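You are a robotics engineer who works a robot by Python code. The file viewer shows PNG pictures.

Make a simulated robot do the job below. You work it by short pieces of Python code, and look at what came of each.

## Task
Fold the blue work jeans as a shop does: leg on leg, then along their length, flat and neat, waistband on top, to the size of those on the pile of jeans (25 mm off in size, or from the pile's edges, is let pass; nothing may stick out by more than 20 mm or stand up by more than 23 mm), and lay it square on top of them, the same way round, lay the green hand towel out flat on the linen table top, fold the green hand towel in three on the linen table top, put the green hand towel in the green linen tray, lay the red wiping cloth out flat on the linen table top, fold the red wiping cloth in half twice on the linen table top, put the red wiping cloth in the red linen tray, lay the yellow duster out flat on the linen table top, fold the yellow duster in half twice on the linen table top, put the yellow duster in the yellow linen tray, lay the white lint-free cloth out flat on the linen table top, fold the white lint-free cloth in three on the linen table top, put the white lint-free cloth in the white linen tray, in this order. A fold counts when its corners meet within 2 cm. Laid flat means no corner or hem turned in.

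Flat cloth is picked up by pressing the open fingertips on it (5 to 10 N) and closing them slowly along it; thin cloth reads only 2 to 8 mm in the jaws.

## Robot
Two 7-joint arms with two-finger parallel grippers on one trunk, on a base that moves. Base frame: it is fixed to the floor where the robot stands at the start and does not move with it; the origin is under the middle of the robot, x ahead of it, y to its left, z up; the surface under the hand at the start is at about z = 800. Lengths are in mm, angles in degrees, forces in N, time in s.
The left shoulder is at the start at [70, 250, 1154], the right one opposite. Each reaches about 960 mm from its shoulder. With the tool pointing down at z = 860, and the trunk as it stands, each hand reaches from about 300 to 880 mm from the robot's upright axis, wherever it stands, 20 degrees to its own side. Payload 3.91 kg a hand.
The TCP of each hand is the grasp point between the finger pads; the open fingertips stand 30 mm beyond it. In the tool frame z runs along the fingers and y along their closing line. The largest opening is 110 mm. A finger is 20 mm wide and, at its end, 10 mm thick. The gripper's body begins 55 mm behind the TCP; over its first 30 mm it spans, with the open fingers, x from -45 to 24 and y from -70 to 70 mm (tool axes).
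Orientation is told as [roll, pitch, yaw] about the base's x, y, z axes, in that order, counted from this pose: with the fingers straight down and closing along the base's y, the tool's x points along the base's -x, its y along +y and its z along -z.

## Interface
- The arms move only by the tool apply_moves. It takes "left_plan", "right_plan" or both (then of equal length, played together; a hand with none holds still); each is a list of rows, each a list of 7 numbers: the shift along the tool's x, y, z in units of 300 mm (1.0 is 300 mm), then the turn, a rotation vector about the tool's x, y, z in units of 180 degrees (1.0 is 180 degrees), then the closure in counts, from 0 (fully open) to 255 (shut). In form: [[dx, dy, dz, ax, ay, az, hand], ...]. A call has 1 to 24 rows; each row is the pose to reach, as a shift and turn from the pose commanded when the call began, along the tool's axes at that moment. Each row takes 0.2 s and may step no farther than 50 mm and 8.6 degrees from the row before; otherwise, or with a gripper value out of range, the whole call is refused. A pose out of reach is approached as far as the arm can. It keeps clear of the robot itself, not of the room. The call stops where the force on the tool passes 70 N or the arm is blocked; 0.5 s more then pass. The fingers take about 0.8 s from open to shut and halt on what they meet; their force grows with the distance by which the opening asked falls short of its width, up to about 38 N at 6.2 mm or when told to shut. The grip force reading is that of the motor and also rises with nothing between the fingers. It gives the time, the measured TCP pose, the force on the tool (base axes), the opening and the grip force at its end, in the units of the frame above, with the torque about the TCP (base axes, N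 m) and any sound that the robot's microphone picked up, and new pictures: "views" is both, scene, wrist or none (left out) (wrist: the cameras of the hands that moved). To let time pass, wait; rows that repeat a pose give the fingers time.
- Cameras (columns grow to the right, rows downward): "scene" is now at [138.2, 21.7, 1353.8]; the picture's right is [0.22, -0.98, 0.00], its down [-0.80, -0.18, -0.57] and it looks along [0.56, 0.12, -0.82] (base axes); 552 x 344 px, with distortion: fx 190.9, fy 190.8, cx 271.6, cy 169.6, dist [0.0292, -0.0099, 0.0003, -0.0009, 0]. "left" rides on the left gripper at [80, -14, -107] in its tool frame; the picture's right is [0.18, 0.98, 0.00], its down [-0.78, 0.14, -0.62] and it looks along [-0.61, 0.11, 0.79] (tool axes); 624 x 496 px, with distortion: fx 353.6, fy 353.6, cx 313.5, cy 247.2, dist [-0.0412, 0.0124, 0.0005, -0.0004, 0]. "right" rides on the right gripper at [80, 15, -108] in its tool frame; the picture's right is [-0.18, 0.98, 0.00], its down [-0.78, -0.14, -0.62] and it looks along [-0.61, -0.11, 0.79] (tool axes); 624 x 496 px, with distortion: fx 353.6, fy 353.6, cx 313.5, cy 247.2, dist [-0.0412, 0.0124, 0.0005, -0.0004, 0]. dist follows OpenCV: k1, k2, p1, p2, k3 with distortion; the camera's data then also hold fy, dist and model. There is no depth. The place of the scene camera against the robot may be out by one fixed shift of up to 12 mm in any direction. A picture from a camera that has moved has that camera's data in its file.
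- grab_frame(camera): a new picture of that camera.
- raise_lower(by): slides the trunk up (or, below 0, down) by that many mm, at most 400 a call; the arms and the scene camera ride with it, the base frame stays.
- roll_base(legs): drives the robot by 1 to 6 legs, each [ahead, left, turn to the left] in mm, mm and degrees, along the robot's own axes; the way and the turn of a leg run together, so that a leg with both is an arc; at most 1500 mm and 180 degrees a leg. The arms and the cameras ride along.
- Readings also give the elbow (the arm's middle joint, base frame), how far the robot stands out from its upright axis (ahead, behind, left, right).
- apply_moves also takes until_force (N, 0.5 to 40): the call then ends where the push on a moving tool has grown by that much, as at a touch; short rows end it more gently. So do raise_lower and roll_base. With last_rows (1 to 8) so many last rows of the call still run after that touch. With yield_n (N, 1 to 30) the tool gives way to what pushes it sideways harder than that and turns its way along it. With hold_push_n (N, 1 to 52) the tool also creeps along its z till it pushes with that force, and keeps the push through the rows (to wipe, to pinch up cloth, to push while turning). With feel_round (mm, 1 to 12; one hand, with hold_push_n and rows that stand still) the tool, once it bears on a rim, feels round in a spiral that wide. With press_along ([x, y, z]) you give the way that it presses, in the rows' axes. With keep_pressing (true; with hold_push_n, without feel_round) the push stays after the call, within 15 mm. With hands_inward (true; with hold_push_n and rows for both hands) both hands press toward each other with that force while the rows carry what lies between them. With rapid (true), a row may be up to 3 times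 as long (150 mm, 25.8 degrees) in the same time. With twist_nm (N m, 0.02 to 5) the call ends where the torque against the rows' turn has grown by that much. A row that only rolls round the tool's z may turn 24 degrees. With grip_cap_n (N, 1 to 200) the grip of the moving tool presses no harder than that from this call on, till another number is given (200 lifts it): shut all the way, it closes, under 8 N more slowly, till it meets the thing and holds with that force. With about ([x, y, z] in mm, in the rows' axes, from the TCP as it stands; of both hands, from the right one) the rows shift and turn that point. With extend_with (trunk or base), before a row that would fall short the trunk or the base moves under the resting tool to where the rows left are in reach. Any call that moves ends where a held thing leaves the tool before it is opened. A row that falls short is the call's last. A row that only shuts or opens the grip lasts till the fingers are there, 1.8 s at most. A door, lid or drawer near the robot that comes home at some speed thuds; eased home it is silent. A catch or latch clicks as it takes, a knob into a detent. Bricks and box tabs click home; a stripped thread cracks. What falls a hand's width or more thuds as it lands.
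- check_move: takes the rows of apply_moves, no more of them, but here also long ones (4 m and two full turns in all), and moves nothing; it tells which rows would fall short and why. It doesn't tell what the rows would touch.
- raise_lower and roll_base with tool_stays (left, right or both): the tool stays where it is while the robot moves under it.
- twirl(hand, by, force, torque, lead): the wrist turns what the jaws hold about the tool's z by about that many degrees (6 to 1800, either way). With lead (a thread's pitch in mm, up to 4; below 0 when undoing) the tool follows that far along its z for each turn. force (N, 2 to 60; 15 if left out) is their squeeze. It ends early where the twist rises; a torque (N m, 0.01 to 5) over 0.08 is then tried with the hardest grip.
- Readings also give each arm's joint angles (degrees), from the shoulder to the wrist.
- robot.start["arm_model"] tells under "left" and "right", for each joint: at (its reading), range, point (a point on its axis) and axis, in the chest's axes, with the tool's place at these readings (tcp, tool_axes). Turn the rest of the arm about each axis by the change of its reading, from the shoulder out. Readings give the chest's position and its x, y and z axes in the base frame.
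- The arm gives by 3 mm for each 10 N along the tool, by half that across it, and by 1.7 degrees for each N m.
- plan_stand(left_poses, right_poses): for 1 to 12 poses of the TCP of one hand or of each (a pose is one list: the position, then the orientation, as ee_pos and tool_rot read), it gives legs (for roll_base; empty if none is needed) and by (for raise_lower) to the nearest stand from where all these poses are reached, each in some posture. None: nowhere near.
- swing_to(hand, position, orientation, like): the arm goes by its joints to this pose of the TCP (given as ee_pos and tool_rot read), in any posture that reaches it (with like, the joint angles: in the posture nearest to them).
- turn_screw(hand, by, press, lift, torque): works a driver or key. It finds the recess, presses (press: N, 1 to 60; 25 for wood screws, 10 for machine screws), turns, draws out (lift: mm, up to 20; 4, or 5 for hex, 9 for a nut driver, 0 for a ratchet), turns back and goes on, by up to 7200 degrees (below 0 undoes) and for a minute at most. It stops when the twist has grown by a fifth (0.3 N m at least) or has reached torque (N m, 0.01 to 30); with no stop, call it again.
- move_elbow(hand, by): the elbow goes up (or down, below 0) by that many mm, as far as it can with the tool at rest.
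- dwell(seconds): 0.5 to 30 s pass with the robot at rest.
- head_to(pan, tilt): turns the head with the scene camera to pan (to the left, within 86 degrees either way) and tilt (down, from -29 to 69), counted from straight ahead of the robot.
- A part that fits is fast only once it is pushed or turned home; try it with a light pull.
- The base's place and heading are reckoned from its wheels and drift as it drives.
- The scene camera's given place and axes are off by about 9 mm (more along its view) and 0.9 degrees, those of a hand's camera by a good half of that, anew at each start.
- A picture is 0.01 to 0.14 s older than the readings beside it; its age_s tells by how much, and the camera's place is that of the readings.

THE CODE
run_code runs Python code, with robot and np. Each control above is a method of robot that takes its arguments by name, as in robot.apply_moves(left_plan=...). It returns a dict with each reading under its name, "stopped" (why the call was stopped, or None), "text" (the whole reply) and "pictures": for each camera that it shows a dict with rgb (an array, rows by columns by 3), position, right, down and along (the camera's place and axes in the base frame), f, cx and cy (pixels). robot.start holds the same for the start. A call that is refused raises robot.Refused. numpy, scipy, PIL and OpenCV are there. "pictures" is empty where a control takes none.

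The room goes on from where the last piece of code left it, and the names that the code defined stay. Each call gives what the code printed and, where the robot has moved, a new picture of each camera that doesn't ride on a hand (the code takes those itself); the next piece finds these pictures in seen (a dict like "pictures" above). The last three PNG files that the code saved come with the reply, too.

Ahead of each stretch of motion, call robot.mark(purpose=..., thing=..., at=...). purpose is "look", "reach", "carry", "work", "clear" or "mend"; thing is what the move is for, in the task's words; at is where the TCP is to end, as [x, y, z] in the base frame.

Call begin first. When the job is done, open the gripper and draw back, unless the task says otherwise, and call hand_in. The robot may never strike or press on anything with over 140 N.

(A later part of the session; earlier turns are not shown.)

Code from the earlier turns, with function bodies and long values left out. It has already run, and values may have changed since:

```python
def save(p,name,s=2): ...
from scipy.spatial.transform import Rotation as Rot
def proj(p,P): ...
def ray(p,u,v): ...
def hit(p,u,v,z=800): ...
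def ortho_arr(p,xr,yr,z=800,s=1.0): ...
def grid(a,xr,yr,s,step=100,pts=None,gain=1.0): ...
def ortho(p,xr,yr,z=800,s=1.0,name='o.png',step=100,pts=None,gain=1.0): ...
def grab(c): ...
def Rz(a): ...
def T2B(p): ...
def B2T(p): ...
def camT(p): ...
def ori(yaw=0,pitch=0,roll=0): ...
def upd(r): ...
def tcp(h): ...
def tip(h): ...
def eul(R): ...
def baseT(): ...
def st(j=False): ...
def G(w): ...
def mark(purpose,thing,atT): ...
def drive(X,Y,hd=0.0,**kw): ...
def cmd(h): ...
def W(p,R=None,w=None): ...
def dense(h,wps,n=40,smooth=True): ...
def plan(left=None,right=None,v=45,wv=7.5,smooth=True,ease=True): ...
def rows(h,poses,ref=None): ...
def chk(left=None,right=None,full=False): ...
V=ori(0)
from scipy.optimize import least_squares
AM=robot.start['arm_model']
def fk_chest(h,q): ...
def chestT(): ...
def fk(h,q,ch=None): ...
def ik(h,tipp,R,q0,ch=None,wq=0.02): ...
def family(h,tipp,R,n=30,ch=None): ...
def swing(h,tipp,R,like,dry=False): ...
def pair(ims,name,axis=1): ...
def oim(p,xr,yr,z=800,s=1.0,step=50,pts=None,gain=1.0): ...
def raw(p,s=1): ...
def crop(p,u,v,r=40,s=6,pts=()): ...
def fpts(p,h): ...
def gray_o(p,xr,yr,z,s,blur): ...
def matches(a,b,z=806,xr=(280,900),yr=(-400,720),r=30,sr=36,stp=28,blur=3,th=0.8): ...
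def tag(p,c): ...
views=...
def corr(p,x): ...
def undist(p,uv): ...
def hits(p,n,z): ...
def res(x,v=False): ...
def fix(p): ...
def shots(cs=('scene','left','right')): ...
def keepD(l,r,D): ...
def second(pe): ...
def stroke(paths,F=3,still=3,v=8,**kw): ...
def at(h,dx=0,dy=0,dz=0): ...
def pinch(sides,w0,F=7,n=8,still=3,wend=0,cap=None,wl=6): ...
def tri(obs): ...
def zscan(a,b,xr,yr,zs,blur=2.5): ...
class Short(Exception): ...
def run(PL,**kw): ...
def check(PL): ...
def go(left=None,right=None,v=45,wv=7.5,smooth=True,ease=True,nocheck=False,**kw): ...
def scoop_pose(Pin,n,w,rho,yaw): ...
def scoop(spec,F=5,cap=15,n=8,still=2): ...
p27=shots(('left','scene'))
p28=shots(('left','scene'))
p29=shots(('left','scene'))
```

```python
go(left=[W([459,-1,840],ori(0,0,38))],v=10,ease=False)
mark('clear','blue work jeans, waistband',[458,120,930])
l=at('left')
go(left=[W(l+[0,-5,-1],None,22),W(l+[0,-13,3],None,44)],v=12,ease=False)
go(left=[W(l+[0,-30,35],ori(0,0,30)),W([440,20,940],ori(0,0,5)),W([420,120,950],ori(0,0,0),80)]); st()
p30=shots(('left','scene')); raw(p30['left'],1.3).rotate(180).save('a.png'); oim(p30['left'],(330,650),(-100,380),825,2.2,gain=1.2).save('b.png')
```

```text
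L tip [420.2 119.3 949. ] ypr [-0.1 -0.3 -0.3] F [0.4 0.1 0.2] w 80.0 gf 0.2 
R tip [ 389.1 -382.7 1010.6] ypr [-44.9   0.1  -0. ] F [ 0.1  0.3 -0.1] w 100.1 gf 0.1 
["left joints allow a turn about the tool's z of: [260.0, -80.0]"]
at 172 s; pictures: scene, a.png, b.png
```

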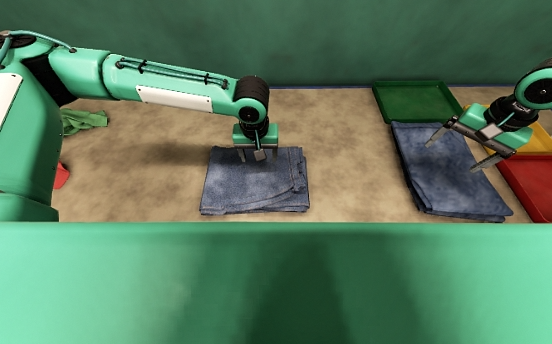

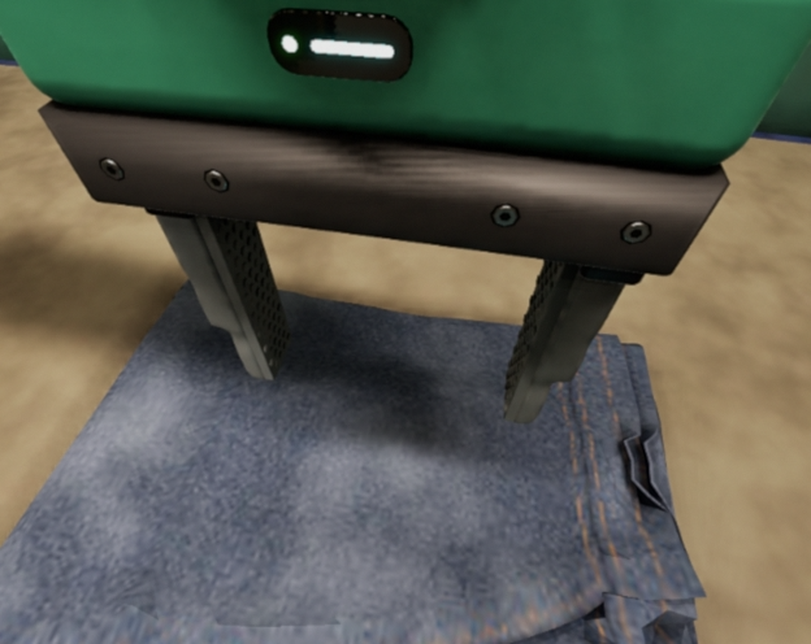

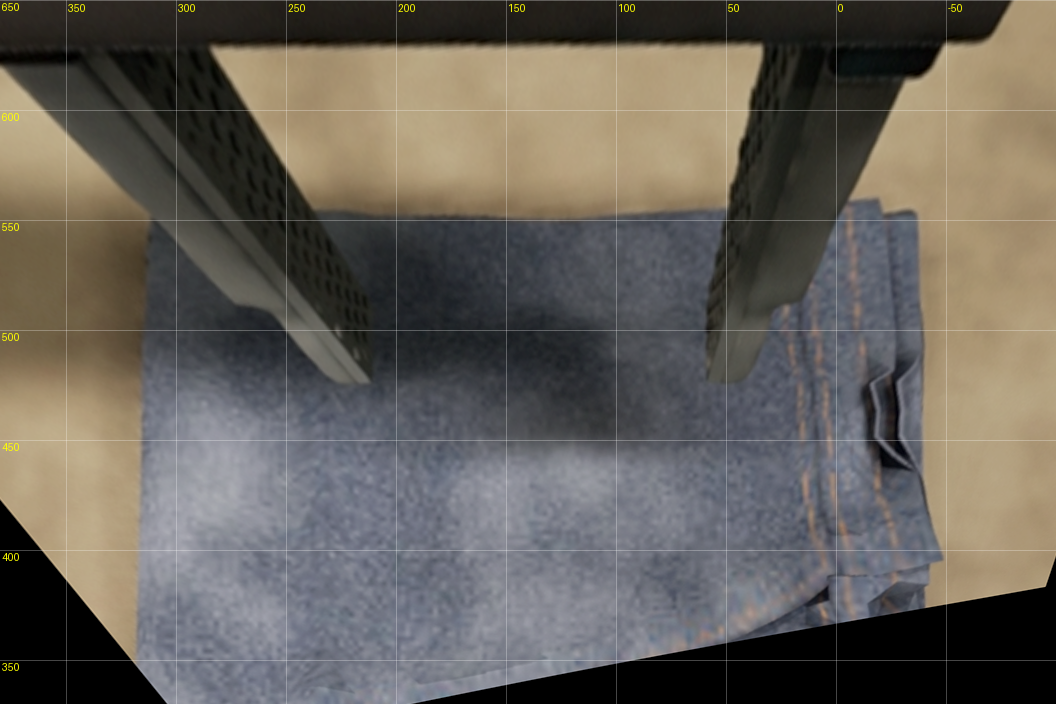

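```python
zs=np.arange(805,850,1)
for xr,yr in [((360,460),(240,300)),((360,460),(130,220)),((380,460),(30,120))]: print(zscan(p30['scene'],p30['left'],xr,yr,zs,2.5))
sR=fix(views['sR']); sL=fix(views['sL'])
def hitX(p,u,v,X):
    d=ray(p,u,v); return p['position']+d*(X-p['position'][0])/d[0]
print('right corner',hitX(sR,257,22,985),hitX(sR,260,100,985),'floor edge',hit(sR,500,256,0),hit(sR,550,273,0))
print('left corner',hitX(sL,220,18,985),'floor edge',hit(sL,5,266,0),hit(sL,130,208,0))
def chest_at(X,Y,hd,z): return np.array([X,Y,z])+Rz(hd)@[4,2,0],Rz(hd)
def Rx(a): return Rot.from_euler('x',a,degrees=True).as_matrix()
def margin(h,q):
    lo,hi=np.array(AM[h]['range']).T; return min((q-lo).min(),(hi-q).min())
def best(h,t,R,ch,q0s):
    out=[]
    lo,hi=np.array(AM[h]['range']).T; tp=np.array(t)-30*R[:,2]
    for q0 in q0s:
        q0=np.array(q0,float)
        def f(q):
            p,r,_=fk(h,q,ch); return np.r_[p-tp,np.degrees(Rot.from_matrix(r@R.T).as_rotvec())*3,0.01*(q-q0),0.15*np.maximum(0,25-(q-lo)),0.15*np.maximum(0,25-(hi-q))]
        s=least_squares(f,q0,bounds=(lo,hi),max_nfev=60); out.append((np.linalg.norm(s.fun[:6]),s.x))
    out.sort(key=lambda a:a[0]); return out[0]
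for hd,X,Y,z in [(0,30,-550,1245),(0,30,-700,1245),(0,30,-700,1350),(20,10,-700,1245),(30,10,-780,1245),(45,20,-850,1245),(45,20,-850,1160)]:
    ch=chest_at(X,Y,hd,z); o=[]
    for dz in (0,100):
        eR,qR=best('right',[612,-520,875+dz],Rz(90)@Rx(45)@V,ch,[[90,40,-90,80,80,-90,-40]])
        eL,qL=best('left',[345,-520,870+dz],Rz(90)@Rx(-45)@V,ch,[[50,50,-70,110,80,-60,60]])
        print(hd,X,Y,z,dz,'R',round(eR,1),np.round(qR),'L',round(eL,1),np.round(qL))
```

```text
(np.int64(827), np.float64(0.88))
(np.int64(833), np.float64(0.73))
(np.int64(835), np.float64(0.91))
right corner [  985.         -1445.4011714   1240.16755245] [  985.         -1439.33528975   720.37785852] floor edge [ -988.88419532 -1413.42159845     0.        ] [-1256.92848681 -1430.41763946     0.        ]
left corner [ 985.         1666.87985232 1244.50281713] floor edge [-924.48365622 1673.28217222    0.        ] [-164.99591399 1653.85703679    0.        ]
0 30 -550 1245 0 R 0.3 [  80.  -10. -122.   30.  139. -104.  -55.] L 0.1 [-15.  11. -60. 137. -45. -90. 136.]
0 30 -550 1245 100 R 0.2 [  90.   -5. -118.   42.  142. -106.  -47.] L 8.6 [-21.  -7. -60. 144. -56. -96. 114.]
0 30 -700 1245 0 R 38.0 [  73.  -23.  -91.   17.  109. -102.  -47.] L 25.7 [-21.  36. -47. 144. -36. -79. 148.]
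0 30 -700 1245 100 R 25.6 [  81.  -23.  -91.   19.  116. -110.  -43.] L 89.6 [-22.   7. -48. 144. -61. -92. 123.]
0 30 -700 1350 0 R 58.8 [ 65. -23. -90.  14. 102. -91. -52.] L 0.1 [-37.  23. -29. 133. -31. -56. 136.]
0 30 -700 1350 100 R 38.8 [  72.  -23.  -91.   16.  108. -101.  -47.] L 21.9 [-22.  36. -47. 144. -35. -78. 148.]
20 10 -700 1245 0 R 0.1 [  80.    1. -116.   31.  140.  -99.  -45.] L 0.1 [  5.  29. -59. 139. -13. -83. 135.]
20 10 -700 1245 100 R 0.1 [  88.    7. -112.   44.  142. -101.  -37.] L 28.9 [  32.   24.  -71.  144.    2. -109.  149.]
30 10 -780 1245 0 R 0.1 [  79.    6. -112.   31.  140.  -97.  -41.] L 0.1 [ 12.  34. -56. 136.   3. -74. 128.]
30 10 -780 1245 100 R 0.1 [  87.   12. -109.   43.  141.  -99.  -32.] L 5.6 [ 42.  39. -71. 144.  18. -87. 147.]
45 20 -850 1245 0 R 0.0 [  77.   25. -103.   46.  135.  -91.  -31.] L 0.0 [ 24.  32. -60. 126.  19. -66. 117.]
45 20 -850 1245 100 R 0.0 [  87.   29. -106.   55.  140.  -93.  -25.] L 0.1 [ 36.  31. -58. 134.  29. -79. 122.]
45 20 -850 1160 0 R 0.0 [  86.   29. -106.   54.  139.  -92.  -26.] L 0.1 [ 34.  31. -58. 134.  27. -77. 121.]
45 20 -850 1160 100 R 0.1 [  94.   31. -104.   58.  142.  -97.  -19.] L 0.1 [ 49.  30. -56. 138.  40. -88. 129.]
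at 172 s; pictures: none, as the robot has not moved
```

```python
def rho_of(w,dh,rmax=45): return min(rmax,np.degrees(np.arcsin(min(1,dh/(w+6)))))
def scoop2(spec,F=5,cap=15,n=10,still=2):
    "spec: hand -> (n,w0,dh,rmax,yaw,wl)"
    PL={}
    for h,(nn,w0,dh,rm,yaw,wl) in spec.items():
        t0,_=scoop_pose([0,0,0],nn,w0,rho_of(w0,dh,rm),yaw); Pin=at(h)-t0; L=[]
        for i in [0]*still+list(range(1,n+1))+[n]:
            w=w0*(1-i/n); we=max(w,wl)
            t,R=scoop_pose(Pin,nn,we,rho_of(we,dh,rm),yaw); L.append((t-30*R[:,2],R,G(w)))
        PL[h]=L
    kw={'grip_cap_n':cap}
    if F: kw['hold_push_n']=F
    return run(PL,**kw)
specL=([0,1],70,12,40,0,12); specR=([0,-1],70,20,45,0,16)
tL,RL=scoop_pose([428,264,813.5],[0,1],70,rho_of(70,12),0); tR,RR=scoop_pose([428,12,821.5],[0,-1],70,rho_of(70,20),0)
print(tL,eul(RL),tR,eul(RR),[round(rho_of(w,20)) for w in np.linspace(70,0,11)],[round(rho_of(w,12,40)) for w in np.linspace(70,0,11)])
mark('reach','folded blue work jeans, both ends',[428,140,840])
go(left=[W([425,250,930],ori(0,0,-5),70),W(tL+[0,0,55],RL,70)],right=[W([415,-120,950],ori(-10,0,10),75),W(tR+[0,0,55],RR,70)]); st(True)
p31=shots(); pair([oim(p31['left'],(360,600),(200,400),815,3),oim(p31['right'],(360,600),(-120,80),820,3)],'a.png'); ortho(p31['scene'],(250,650),(-150,400),815,1.8,'b.png',step=50,gain=1.3)
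```

```text
[428.         298.56095823 807.97368421] [ 0.          0.         -9.08472029] [428.         -21.76634723 812.28947368] [ 0.          0.         15.25752329] [15, 17, 19, 21, 25, 29, 36, 45, 45, 45, 45] [9, 10, 11, 13, 14, 17, 21, 26, 37, 40, 40]
L tip [427.  300.7 864.9] ypr [ 0.4  0.3 -8.8] F [ 0.1 -0.2 -0.1] w 69.5 gf 0.0 [  80   58 -106  122   76  -64   67]
R tip [428.4 -19.2 866.4] ypr [-0.3  0.  15.3] F [0.1 0.5 0. ] w 69.7 gf 0.1 [  77   42 -103  120   72  -61   81]
["left joints allow a turn about the tool's z of: [240.0, -110.0]", "right joints allow a turn about the tool's z of: [100.0, -260.0]"]
at 175 s; pictures: scene, a.png, b.png
```

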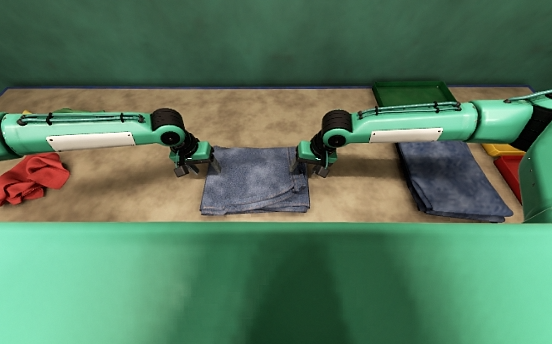

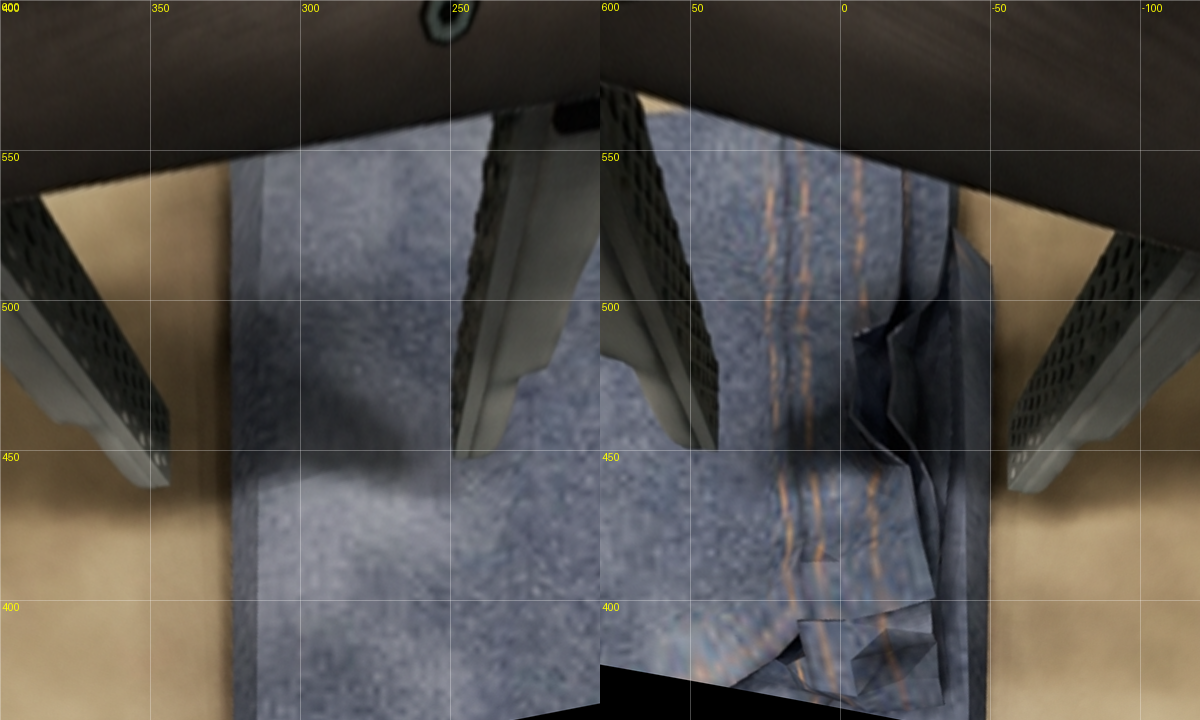

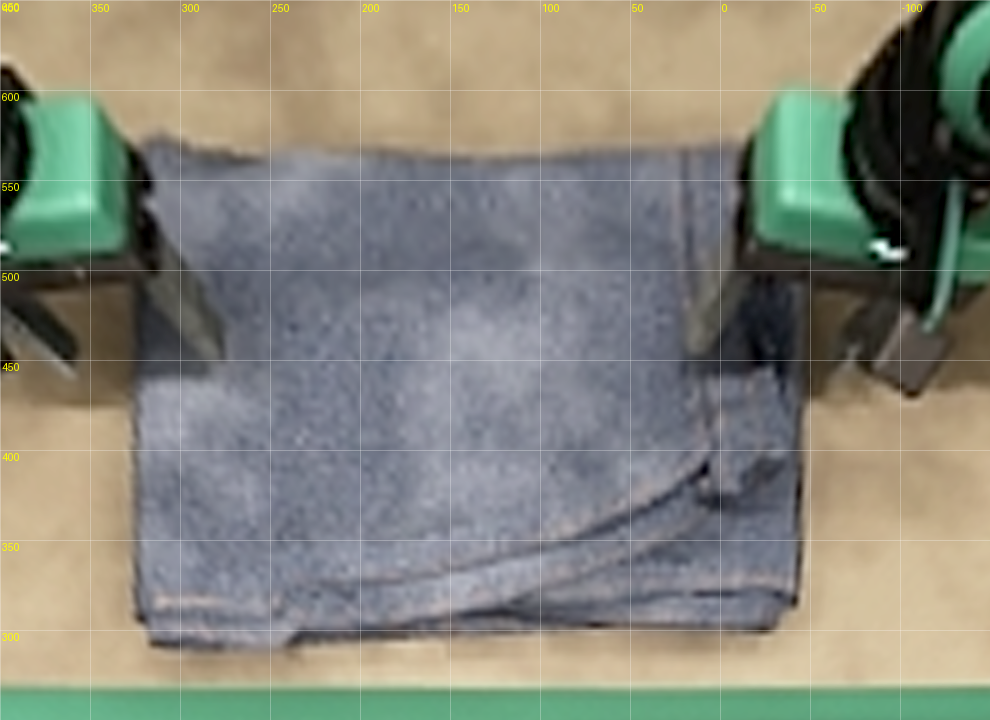

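```python
tR=tR+[0,-4,0]
go(left=[W(tL+[0,0,18]),W(tL+[0,0,1])],right=[W(tR+[0,0,18]),W(tR+[0,0,1])],v=18); st()
scoop2({'left':specL,'right':specR},F=6,cap=30,n=14); st(True)
p32=shots(); pair([raw(p32['left'],1.3).rotate(180),raw(p32['right'],1.3).rotate(180)],'a.png'); raw(p32['scene'],4).crop((600,400,1500,950)).save('b.png')
```

```text
L tip [428.7 298.4 810.1] ypr [ 0.3  0.3 -8.9] F [-0.5  0.5  2. ] w 69.5 gf 0.0 
R tip [428.4 -25.1 812.1] ypr [-0.3  0.1 15.4] F [ 0.  -0.9  2. ] w 69.7 gf 0.0 
["left joints allow a turn about the tool's z of: [250.0, -110.0]", "right joints allow a turn about the tool's z of: [100.0, -270.0]"]
L tip [427.6 270.5 810.6] ypr [ -0.1  -0.1 -40.1] F [-0.5  3.5  4.7] w 13.5 gf 23.2 [ 62  63 -99 111 103 -36  28]
R tip [427.4   2.1 816.9] ypr [ 0.3  0.  44.7] F [-0.4 -2.8  5.8] w 15.5 gf 23.1 [ 60  49 -98 112  89 -31  48]
["left joints allow a turn about the tool's z of: [200.0, -180.0]", "right joints allow a turn about the tool's z of: [120.0, -220.0]"]
at 181 s; pictures: scene, a.png, b.png
```

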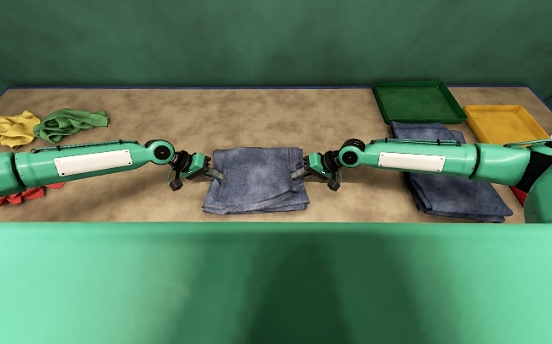

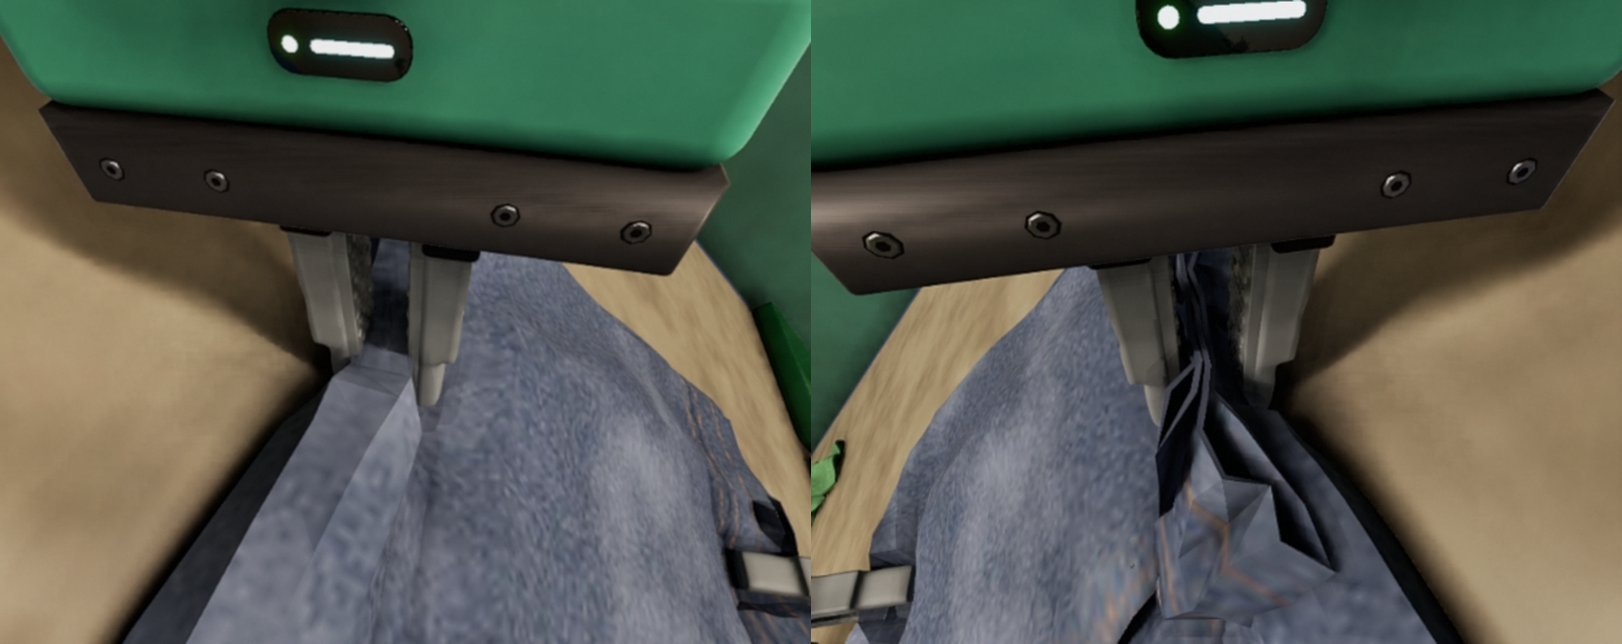

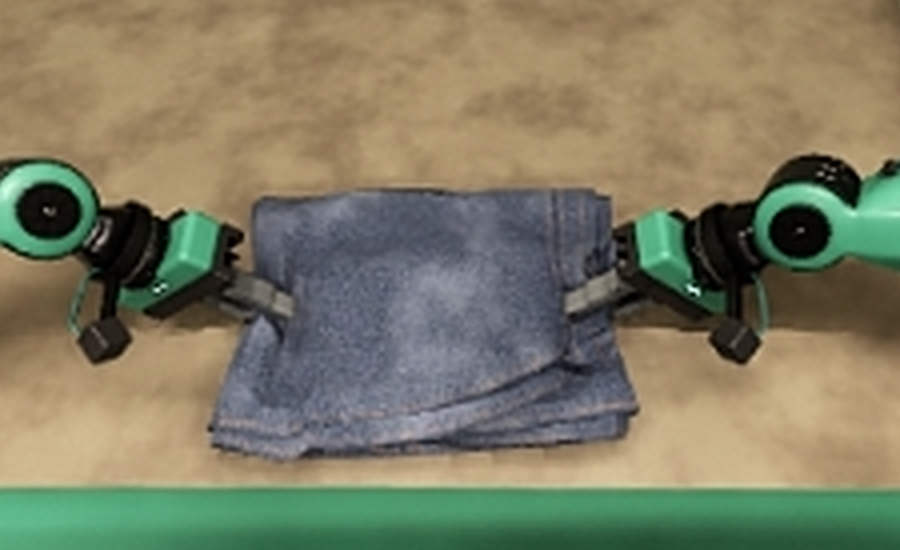

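```python
mark('carry','folded blue work jeans, to the pile of jeans',[478,-520,890])
go(left=[W([428,273,835]),W([428,275,900])],right=[W([428,0,838]),W([428,-2,900])],v=18); st()
p33=shots(); pair([raw(p33['left'],1.3).rotate(180),raw(p33['right'],1.3).rotate(180)],'a.png'); raw(p33['scene'],4).crop((600,400,1500,950)).save('b.png')
```

```text
L tip [428.2 272.7 899.9] ypr [ -0.2   0.1 -40. ] F [-0.2 -3.1 -2.8] w 12.4 gf 38.3 
R tip [429.1  -1.9 899.6] ypr [ 0.4 -0.4 45.1] F [ 0.4  2.4 -3.6] w 14.5 gf 31.5 
["left joints allow a turn about the tool's z of: [210.0, -140.0]", "right joints allow a turn about the tool's z of: [110.0, -220.0]"]
at 183 s; pictures: scene, a.png, b.png
```

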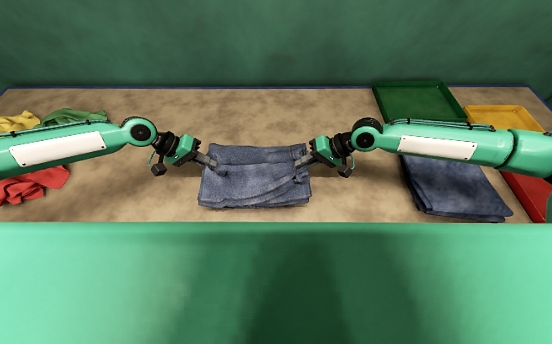

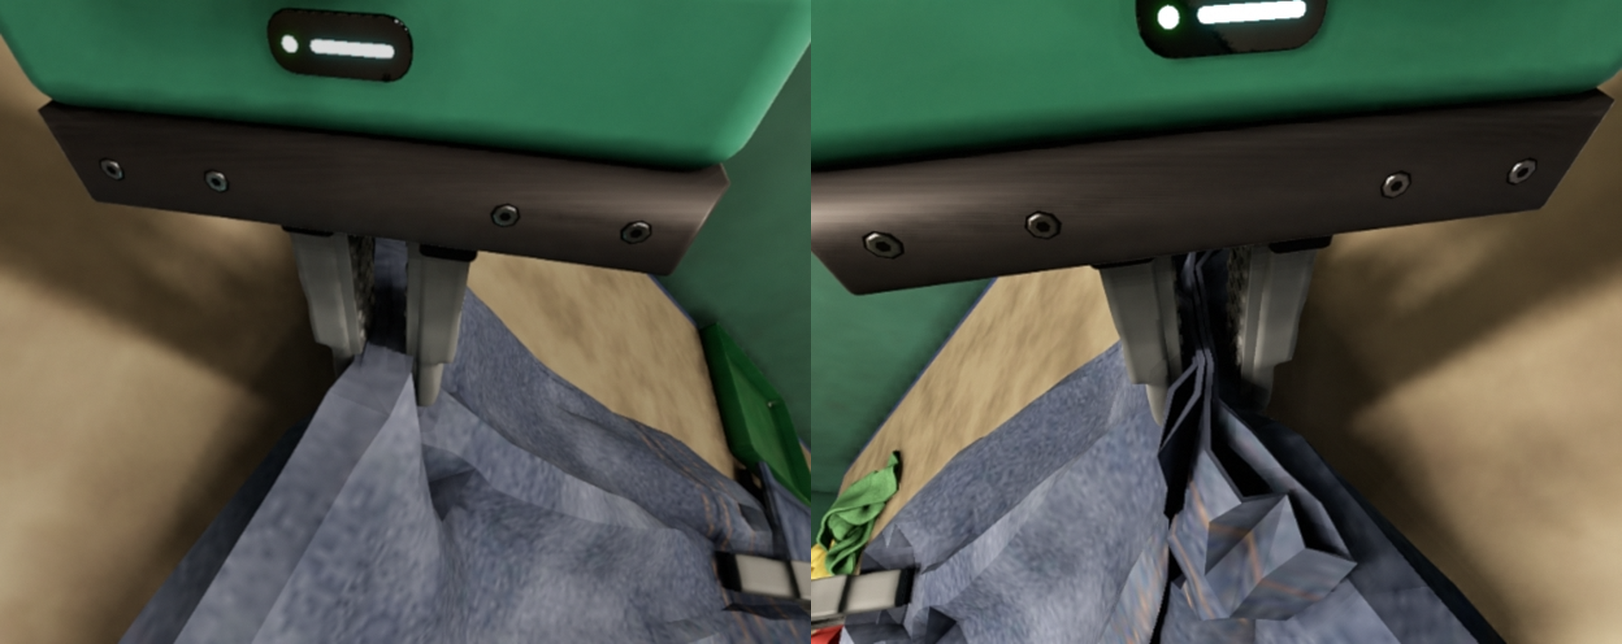

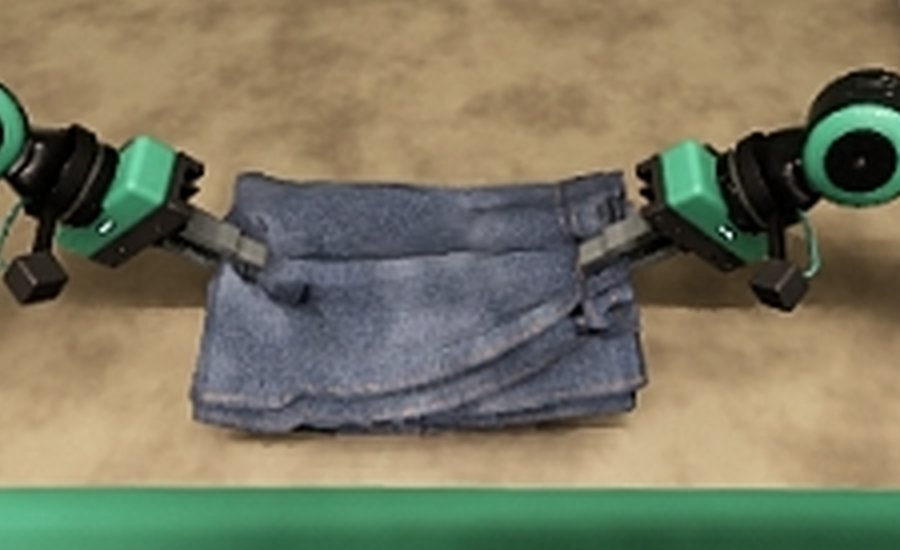

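```python
def rigid(steps):
    "steps: list of (midpoint xyz, total turn); both hands move as one body"
    tl,tr=at('left'),at('right'); Rl,Rr=cmd('left')[1],cmd('right')[1]; m=(tl+tr)/2
    return dict(left=[W(np.array(c)+Rz(a)@(tl-m),Rz(a)@Rl) for c,a in steps],right=[W(np.array(c)+Rz(a)@(tr-m),Rz(a)@Rr) for c,a in steps])
pre_drive=p33['scene']
a=rigid([((440,130,940),4),((470,90,975),16),((510,30,985),30),((550,-33,985),43)])
chk(**a)
go(**a,v=28,wv=5); st(True)
```

```text
8 rows; every row is in reach
L tip [456.9  66.6 985.5] ypr [ 43.   0. -40.] F [ 2.3 -2.7 -3.4] w 11.9 gf 38.1 [ 72  36 -88 132  41 -67 144]
R tip [ 642.7 -134.6  981.3] ypr [43.1 -0.1 45.2] F [-2.1  2.  -3.3] w 14.2 gf 31.1 [  79   31  -84   53  124 -100  -19]
["left joints allow a turn about the tool's z of: [360.0, -90.0]", "right joints allow a turn about the tool's z of: [200.0, -150.0]"]
at 186 s; pictures: scene
```

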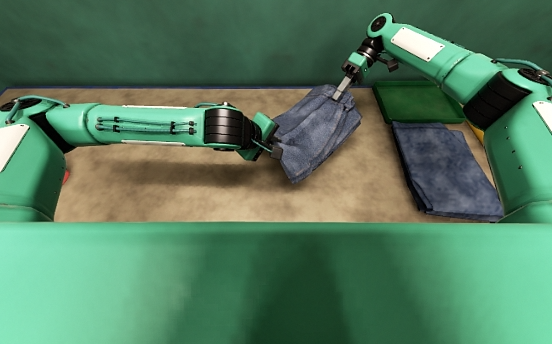

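```python
def drive(X,Y,hd=0.0,**kw):
    b,h0,c,h=baseT()
    d=np.array([X-b[0],Y-b[1],0.]); w=hd-h
    v=Rz(-(h+w/2))@d/np.sinc(w/360)
    r=upd(robot.roll_base(legs=[[float(v[0]),float(v[1]),float(w)]],**kw))
    if r['stopped']: print('STOP',r['stopped'])
    return r
r=drive(-2,-848,44.5); print(baseT()); st(True)
p34=shots(); pair([oim(pre_drive,(230,1000),(-1100,-200),800,0.9,100),oim(p34['scene'],(230,1000),(-1100,-200),800,0.9,100)],'a.png'); save(p34['scene'],'b.png',2)
pair([raw(p34['left'],1.1).rotate(180),raw(p34['right'],1.1).rotate(180)],'c.png')
```

```text
(array([  -2.35663636, -826.02677091]), 45.3, array([   1.95402194, -821.66922286, 1246.7       ]), np.float64(45.16691975950715))
L tip [ 335.6 -491.1  984.8] ypr [ 88.1   0.  -40.1] F [ 2.7  0.4 -2.5] w 10.5 gf 37.7 [ 72  36 -88 132  41 -67 144]
R tip [ 611.1 -501.3  980.9] ypr [88.2  0.1 45.2] F [-3.3  0.8 -4.1] w 14.1 gf 30.3 [  79   31  -84   53  124 -100  -19]
['cut short: leg 1']
at 194 s; pictures: scene, a.png, b.png, c.png
```

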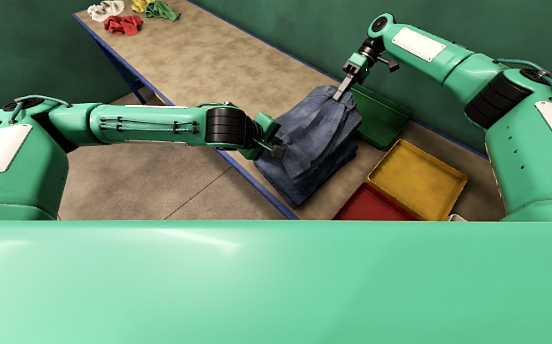

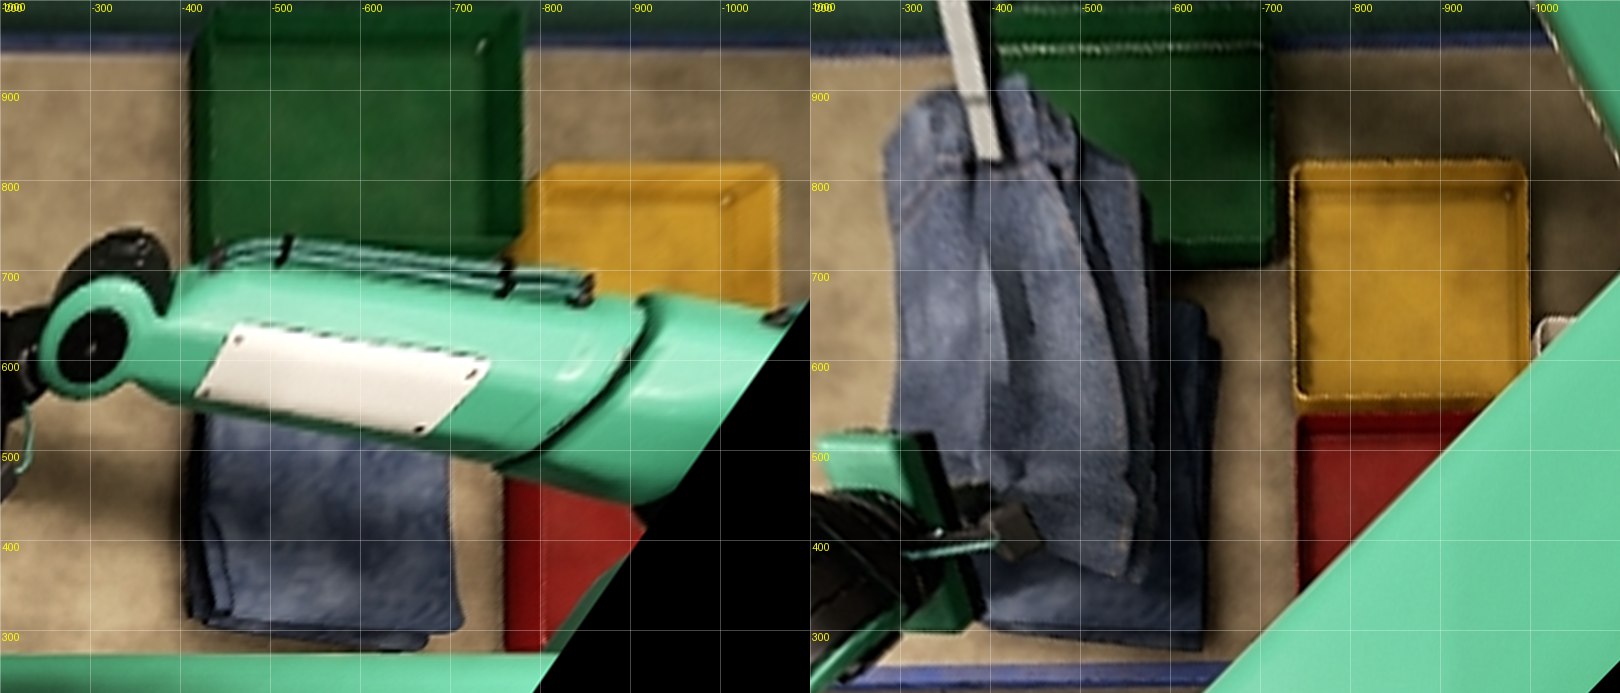

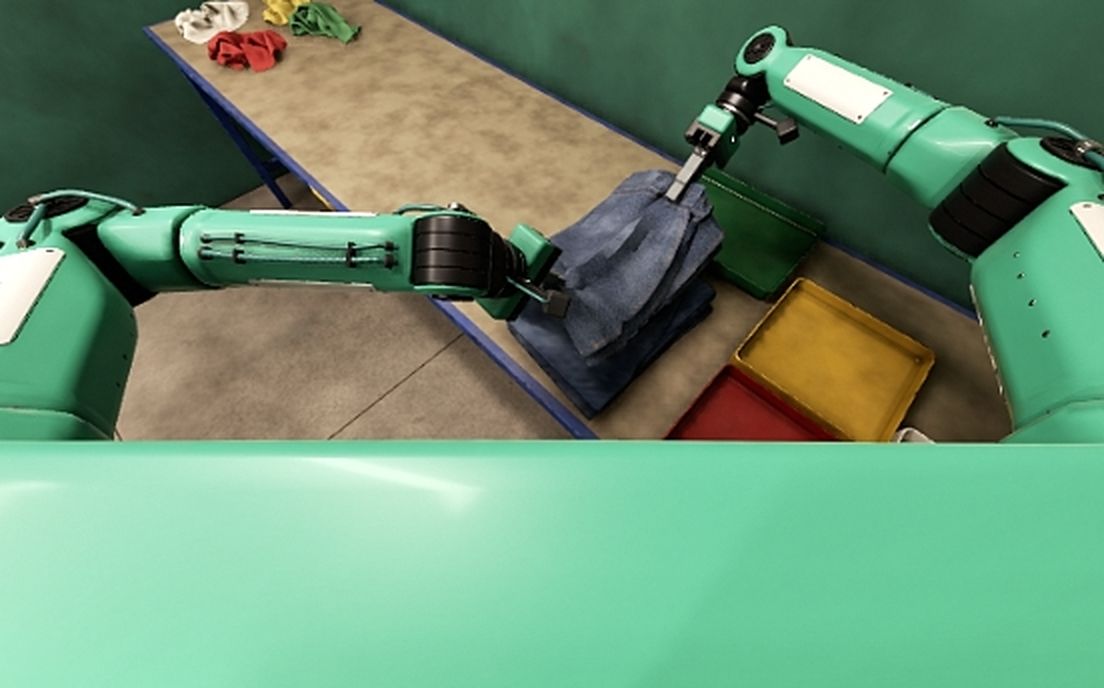

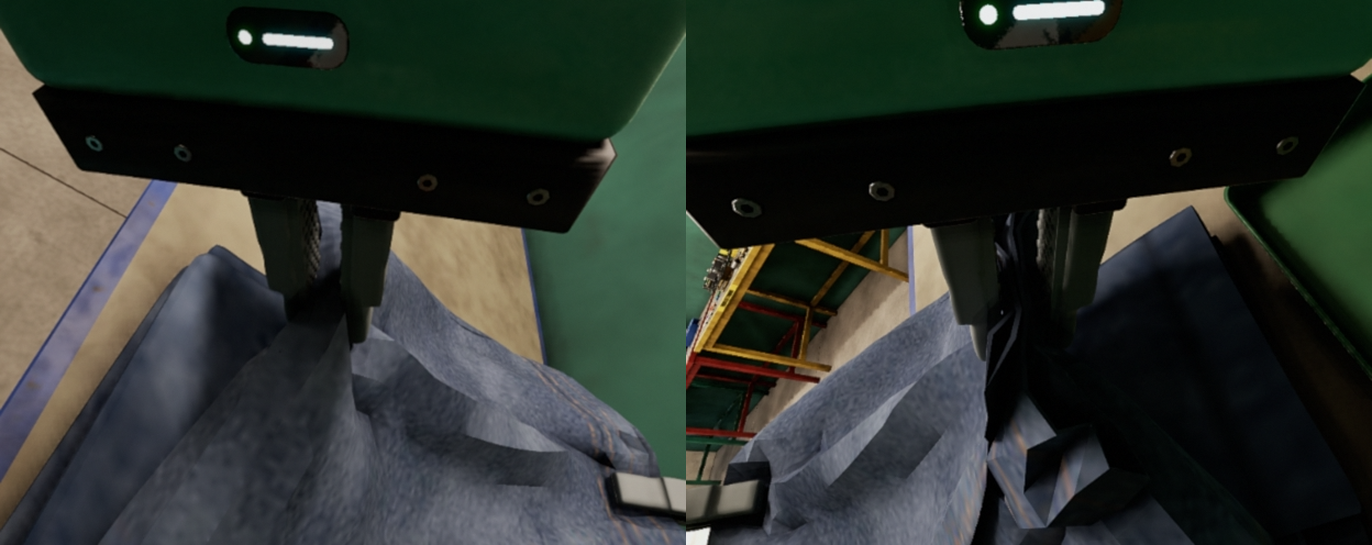

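```python
print([l for l in r['text'].split('\n') if not l.startswith(('left_','right_'))])
pair([oim(p34['left'],(230,480),(-680,-350),850,2,gain=1.8),oim(p34['right'],(480,730),(-680,-350),850,2,gain=2.2)],'a.png')
pair([oim(p34['scene'],(250,720),(-760,-350),850,1.6,gain=1.8),oim(p34['scene'],(250,720),(-760,-350),830,1.6,gain=1.8)],'b.png')
```

```text
['clock: 191.8', 'trunk travel left (down, up): [-682.0, 258.0]', 'robot x, y, heading: [155.3, -811.3, 56.3]', 'stands out: [830.0, 290.0, 538.0, 511.0]', 'chest position: [158.7, -806.2, 1246.7]', 'chest axes: [[0.5568, 0.8307, -0.0048], [-0.8307, 0.5568, -0.0001], [0.0026, 0.004, 1.0]]', 'head pan, tilt: [0.0, 60.0]', 'cut short: leg 1']
at 194 s; pictures: a.png, b.png
```

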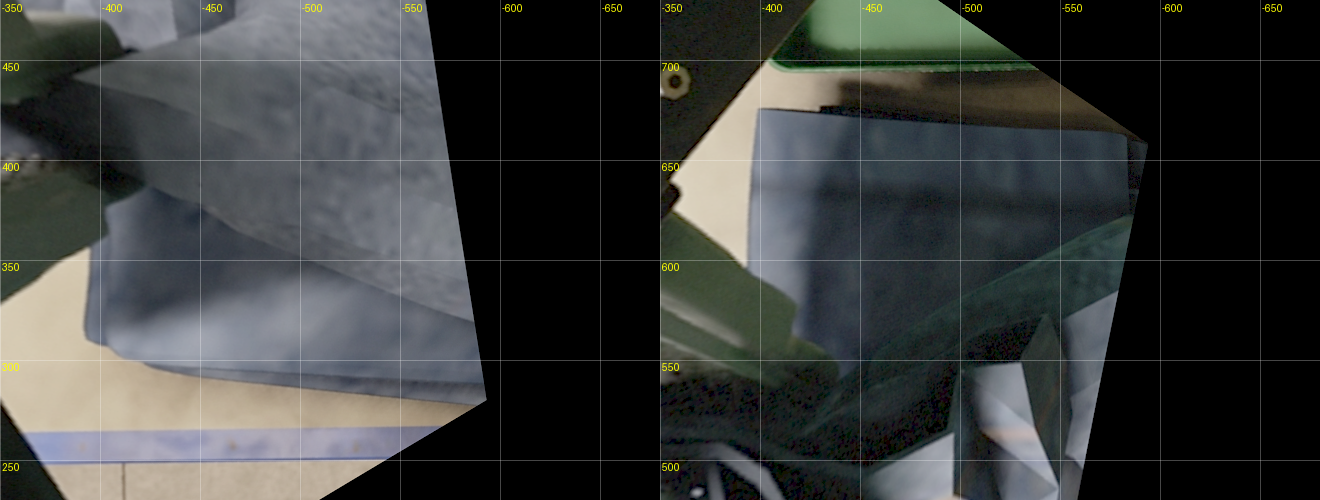

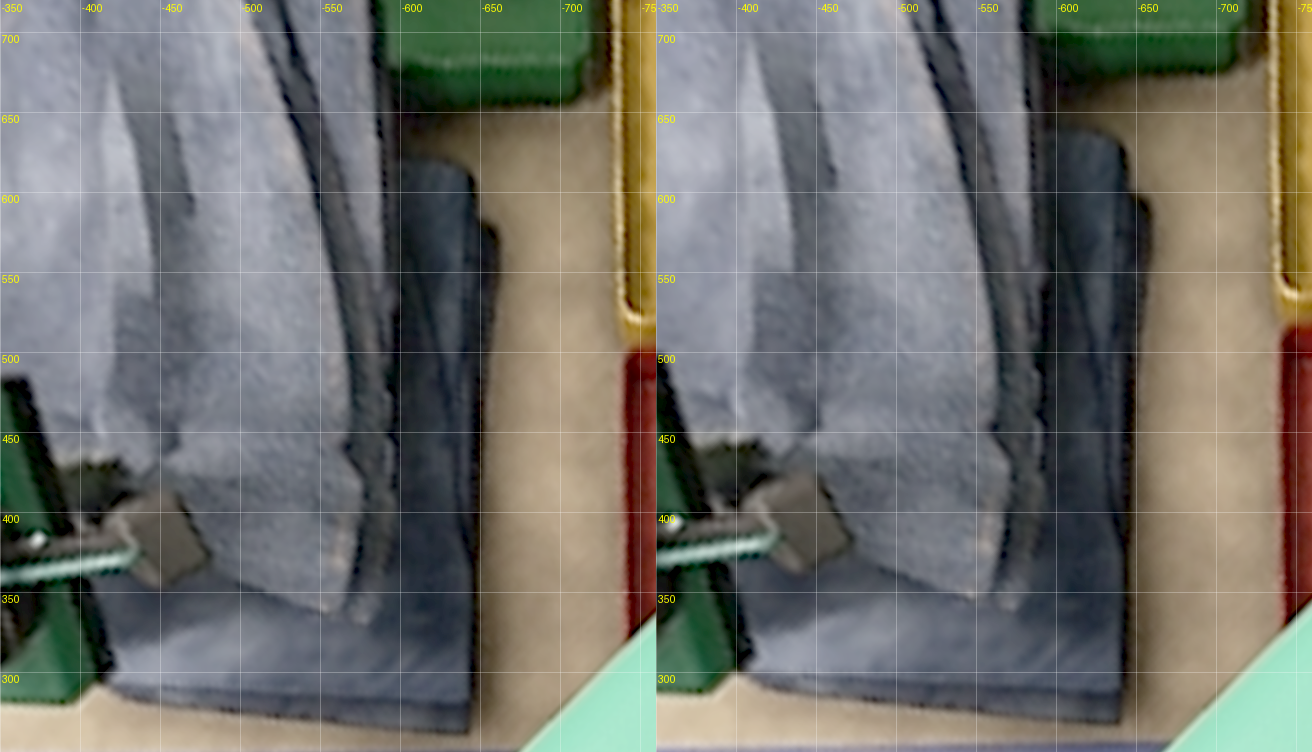

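```python
a=rigid([((479,-512,972),-0.2),((481,-520,945),-0.3),((481,-520,905),-0.3),((481,-520,878),-0.3)])
for i,dz in enumerate([0,-1,-3,-4.5]):
    a['left'][i][0][2]+=dz; a['right'][i][0][2]-=dz
go(**a,v=15); st()
p35=shots(); save(p35['scene'],'b.png',2); oim(p35['scene'],(250,720),(-760,-330),870,1.6,gain=1.5).save('a.png')
pair([raw(p35['left'],1.1).rotate(180),raw(p35['right'],1.1).rotate(180)],'c.png')
```

```text
L tip [ 343.3 -514.6  875.8] ypr [ 88.    0.1 -40.2] F [-1.6 -0.2  3.1] w 10.4 gf 37.8 
R tip [ 619.6 -527.7  879.6] ypr [87.9  0.1 45.1] F [ 3.4 -0.3  2.8] w 14.1 gf 30.6 
["left joints allow a turn about the tool's z of: [360.0, -100.0]", "right joints allow a turn about the tool's z of: [210.0, -140.0]"]
at 200 s; pictures: scene, b.png, a.png, c.png
```

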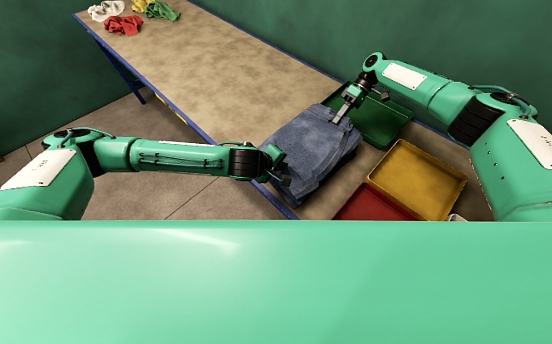

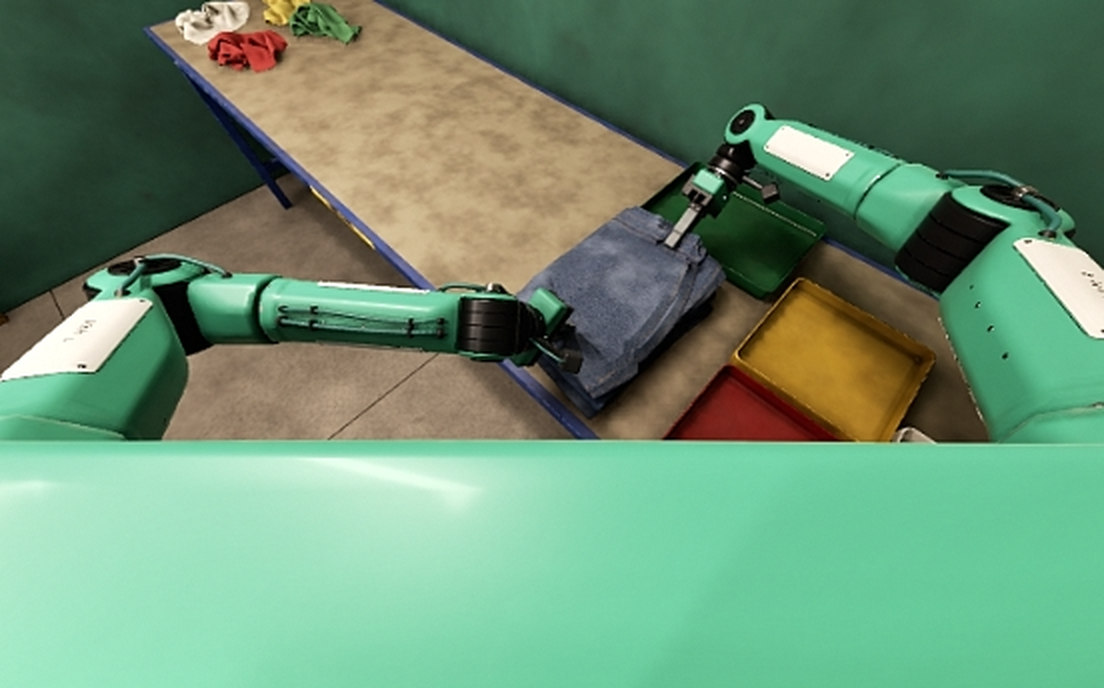

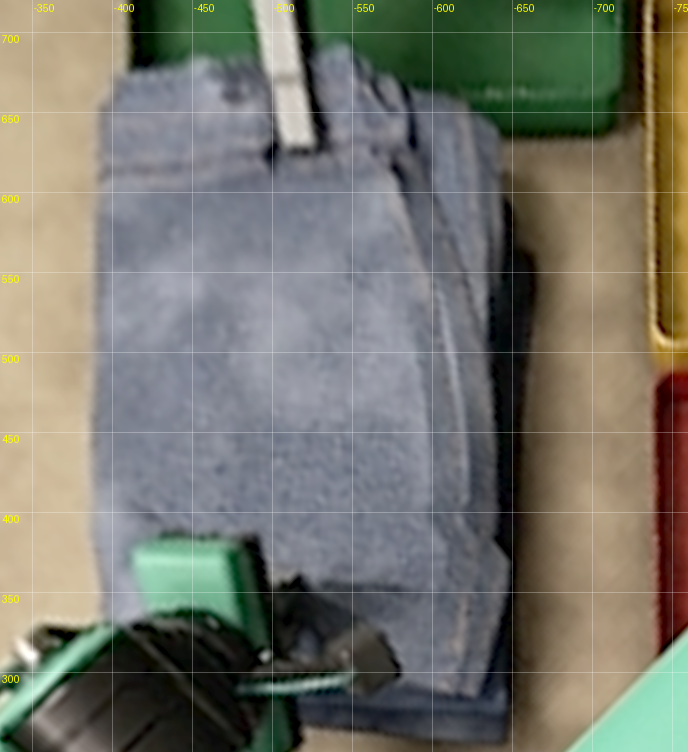

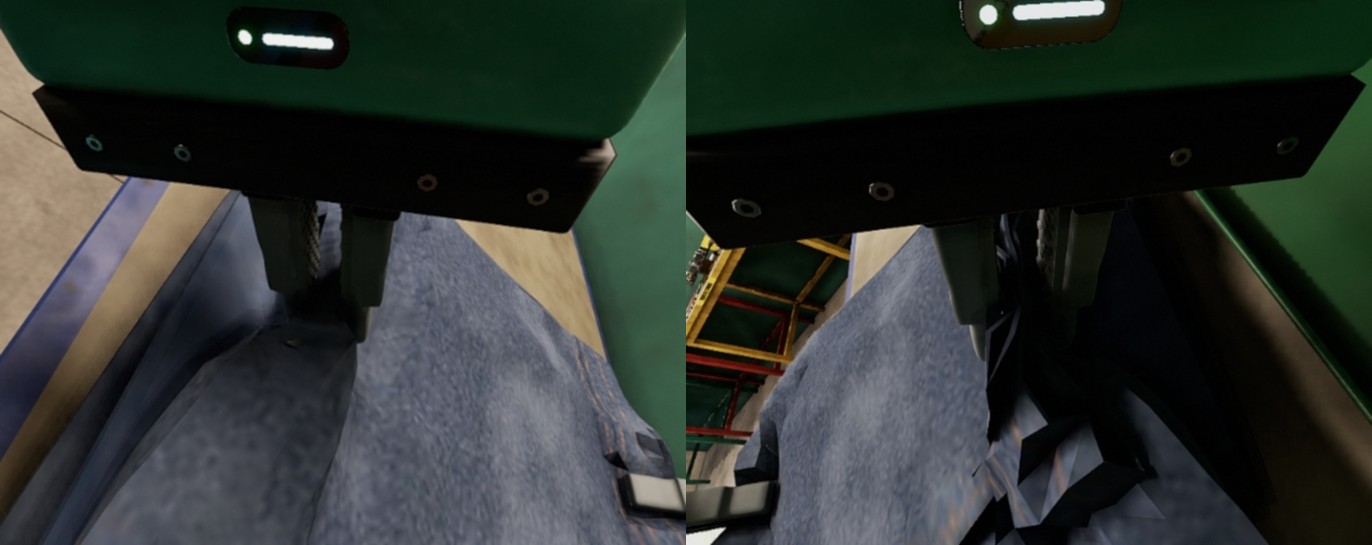

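```python
mark('clear','folded blue work jeans',[480,-520,990])
tl,tr=at('left'),at('right'); Rl,Rr=cmd('left')[1],cmd('right')[1]
def up_dir(R): y=R[:,1]; return y if y[2]>0 else -y
ul,ur=up_dir(Rl),up_dir(Rr); ax=Rz(-2)@np.array([1.,0,0])
tl=tl+[0,0,2]; tr=tr+[0,0,2]
go(left=[W(tl+ul*7,None,24),W(tl+ul*14,None,38)],right=[W(tr+ur*7,None,28),W(tr+ur*14,None,42)],v=10,ease=False)
tl=tl+ul*14; tr=tr+ur*14
a=dict(left=[W(tl-ax*30+[0,0,8]),W(tl-ax*66+[0,0,30],Rz(88)@Rx(-30)@V),W(tl-ax*45+[0,0,100],Rz(88)@Rx(-8)@V)],
       right=[W(tr+ax*30+[0,0,8]),W(tr+ax*66+[0,0,30],Rz(88)@Rx(33)@V),W(tr+ax*45+[0,0,100],Rz(88)@Rx(8)@V)])
go(**a,v=22); st(True)
p36=shots(); save(p36['scene'],'b.png',2); oim(p36['scene'],(250,720),(-760,-330),875,1.6,gain=1.5).save('a.png')
pair([raw(p36['left'],1.1).rotate(180),raw(p36['right'],1.1).rotate(180)],'c.png')
```

```text
L tip [ 309.  -512.7  986.9] ypr [87.8 -0.1 -8. ] F [0.5 1.1 0.2] w 38.6 gf 0.1 [ 81  24 -88 121  76 -88 139]
R tip [ 654.5 -531.6  991.2] ypr [87.9 -0.3  8.1] F [0.3 0.3 0.4] w 42.0 gf 0.1 [ 88  41 -93  79  97 -86  -4]
["left joints allow a turn about the tool's z of: [310.0, -40.0]", "right joints allow a turn about the tool's z of: [180.0, -160.0]"]
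at 204 s; pictures: scene, b.png, a.png, c.png
```

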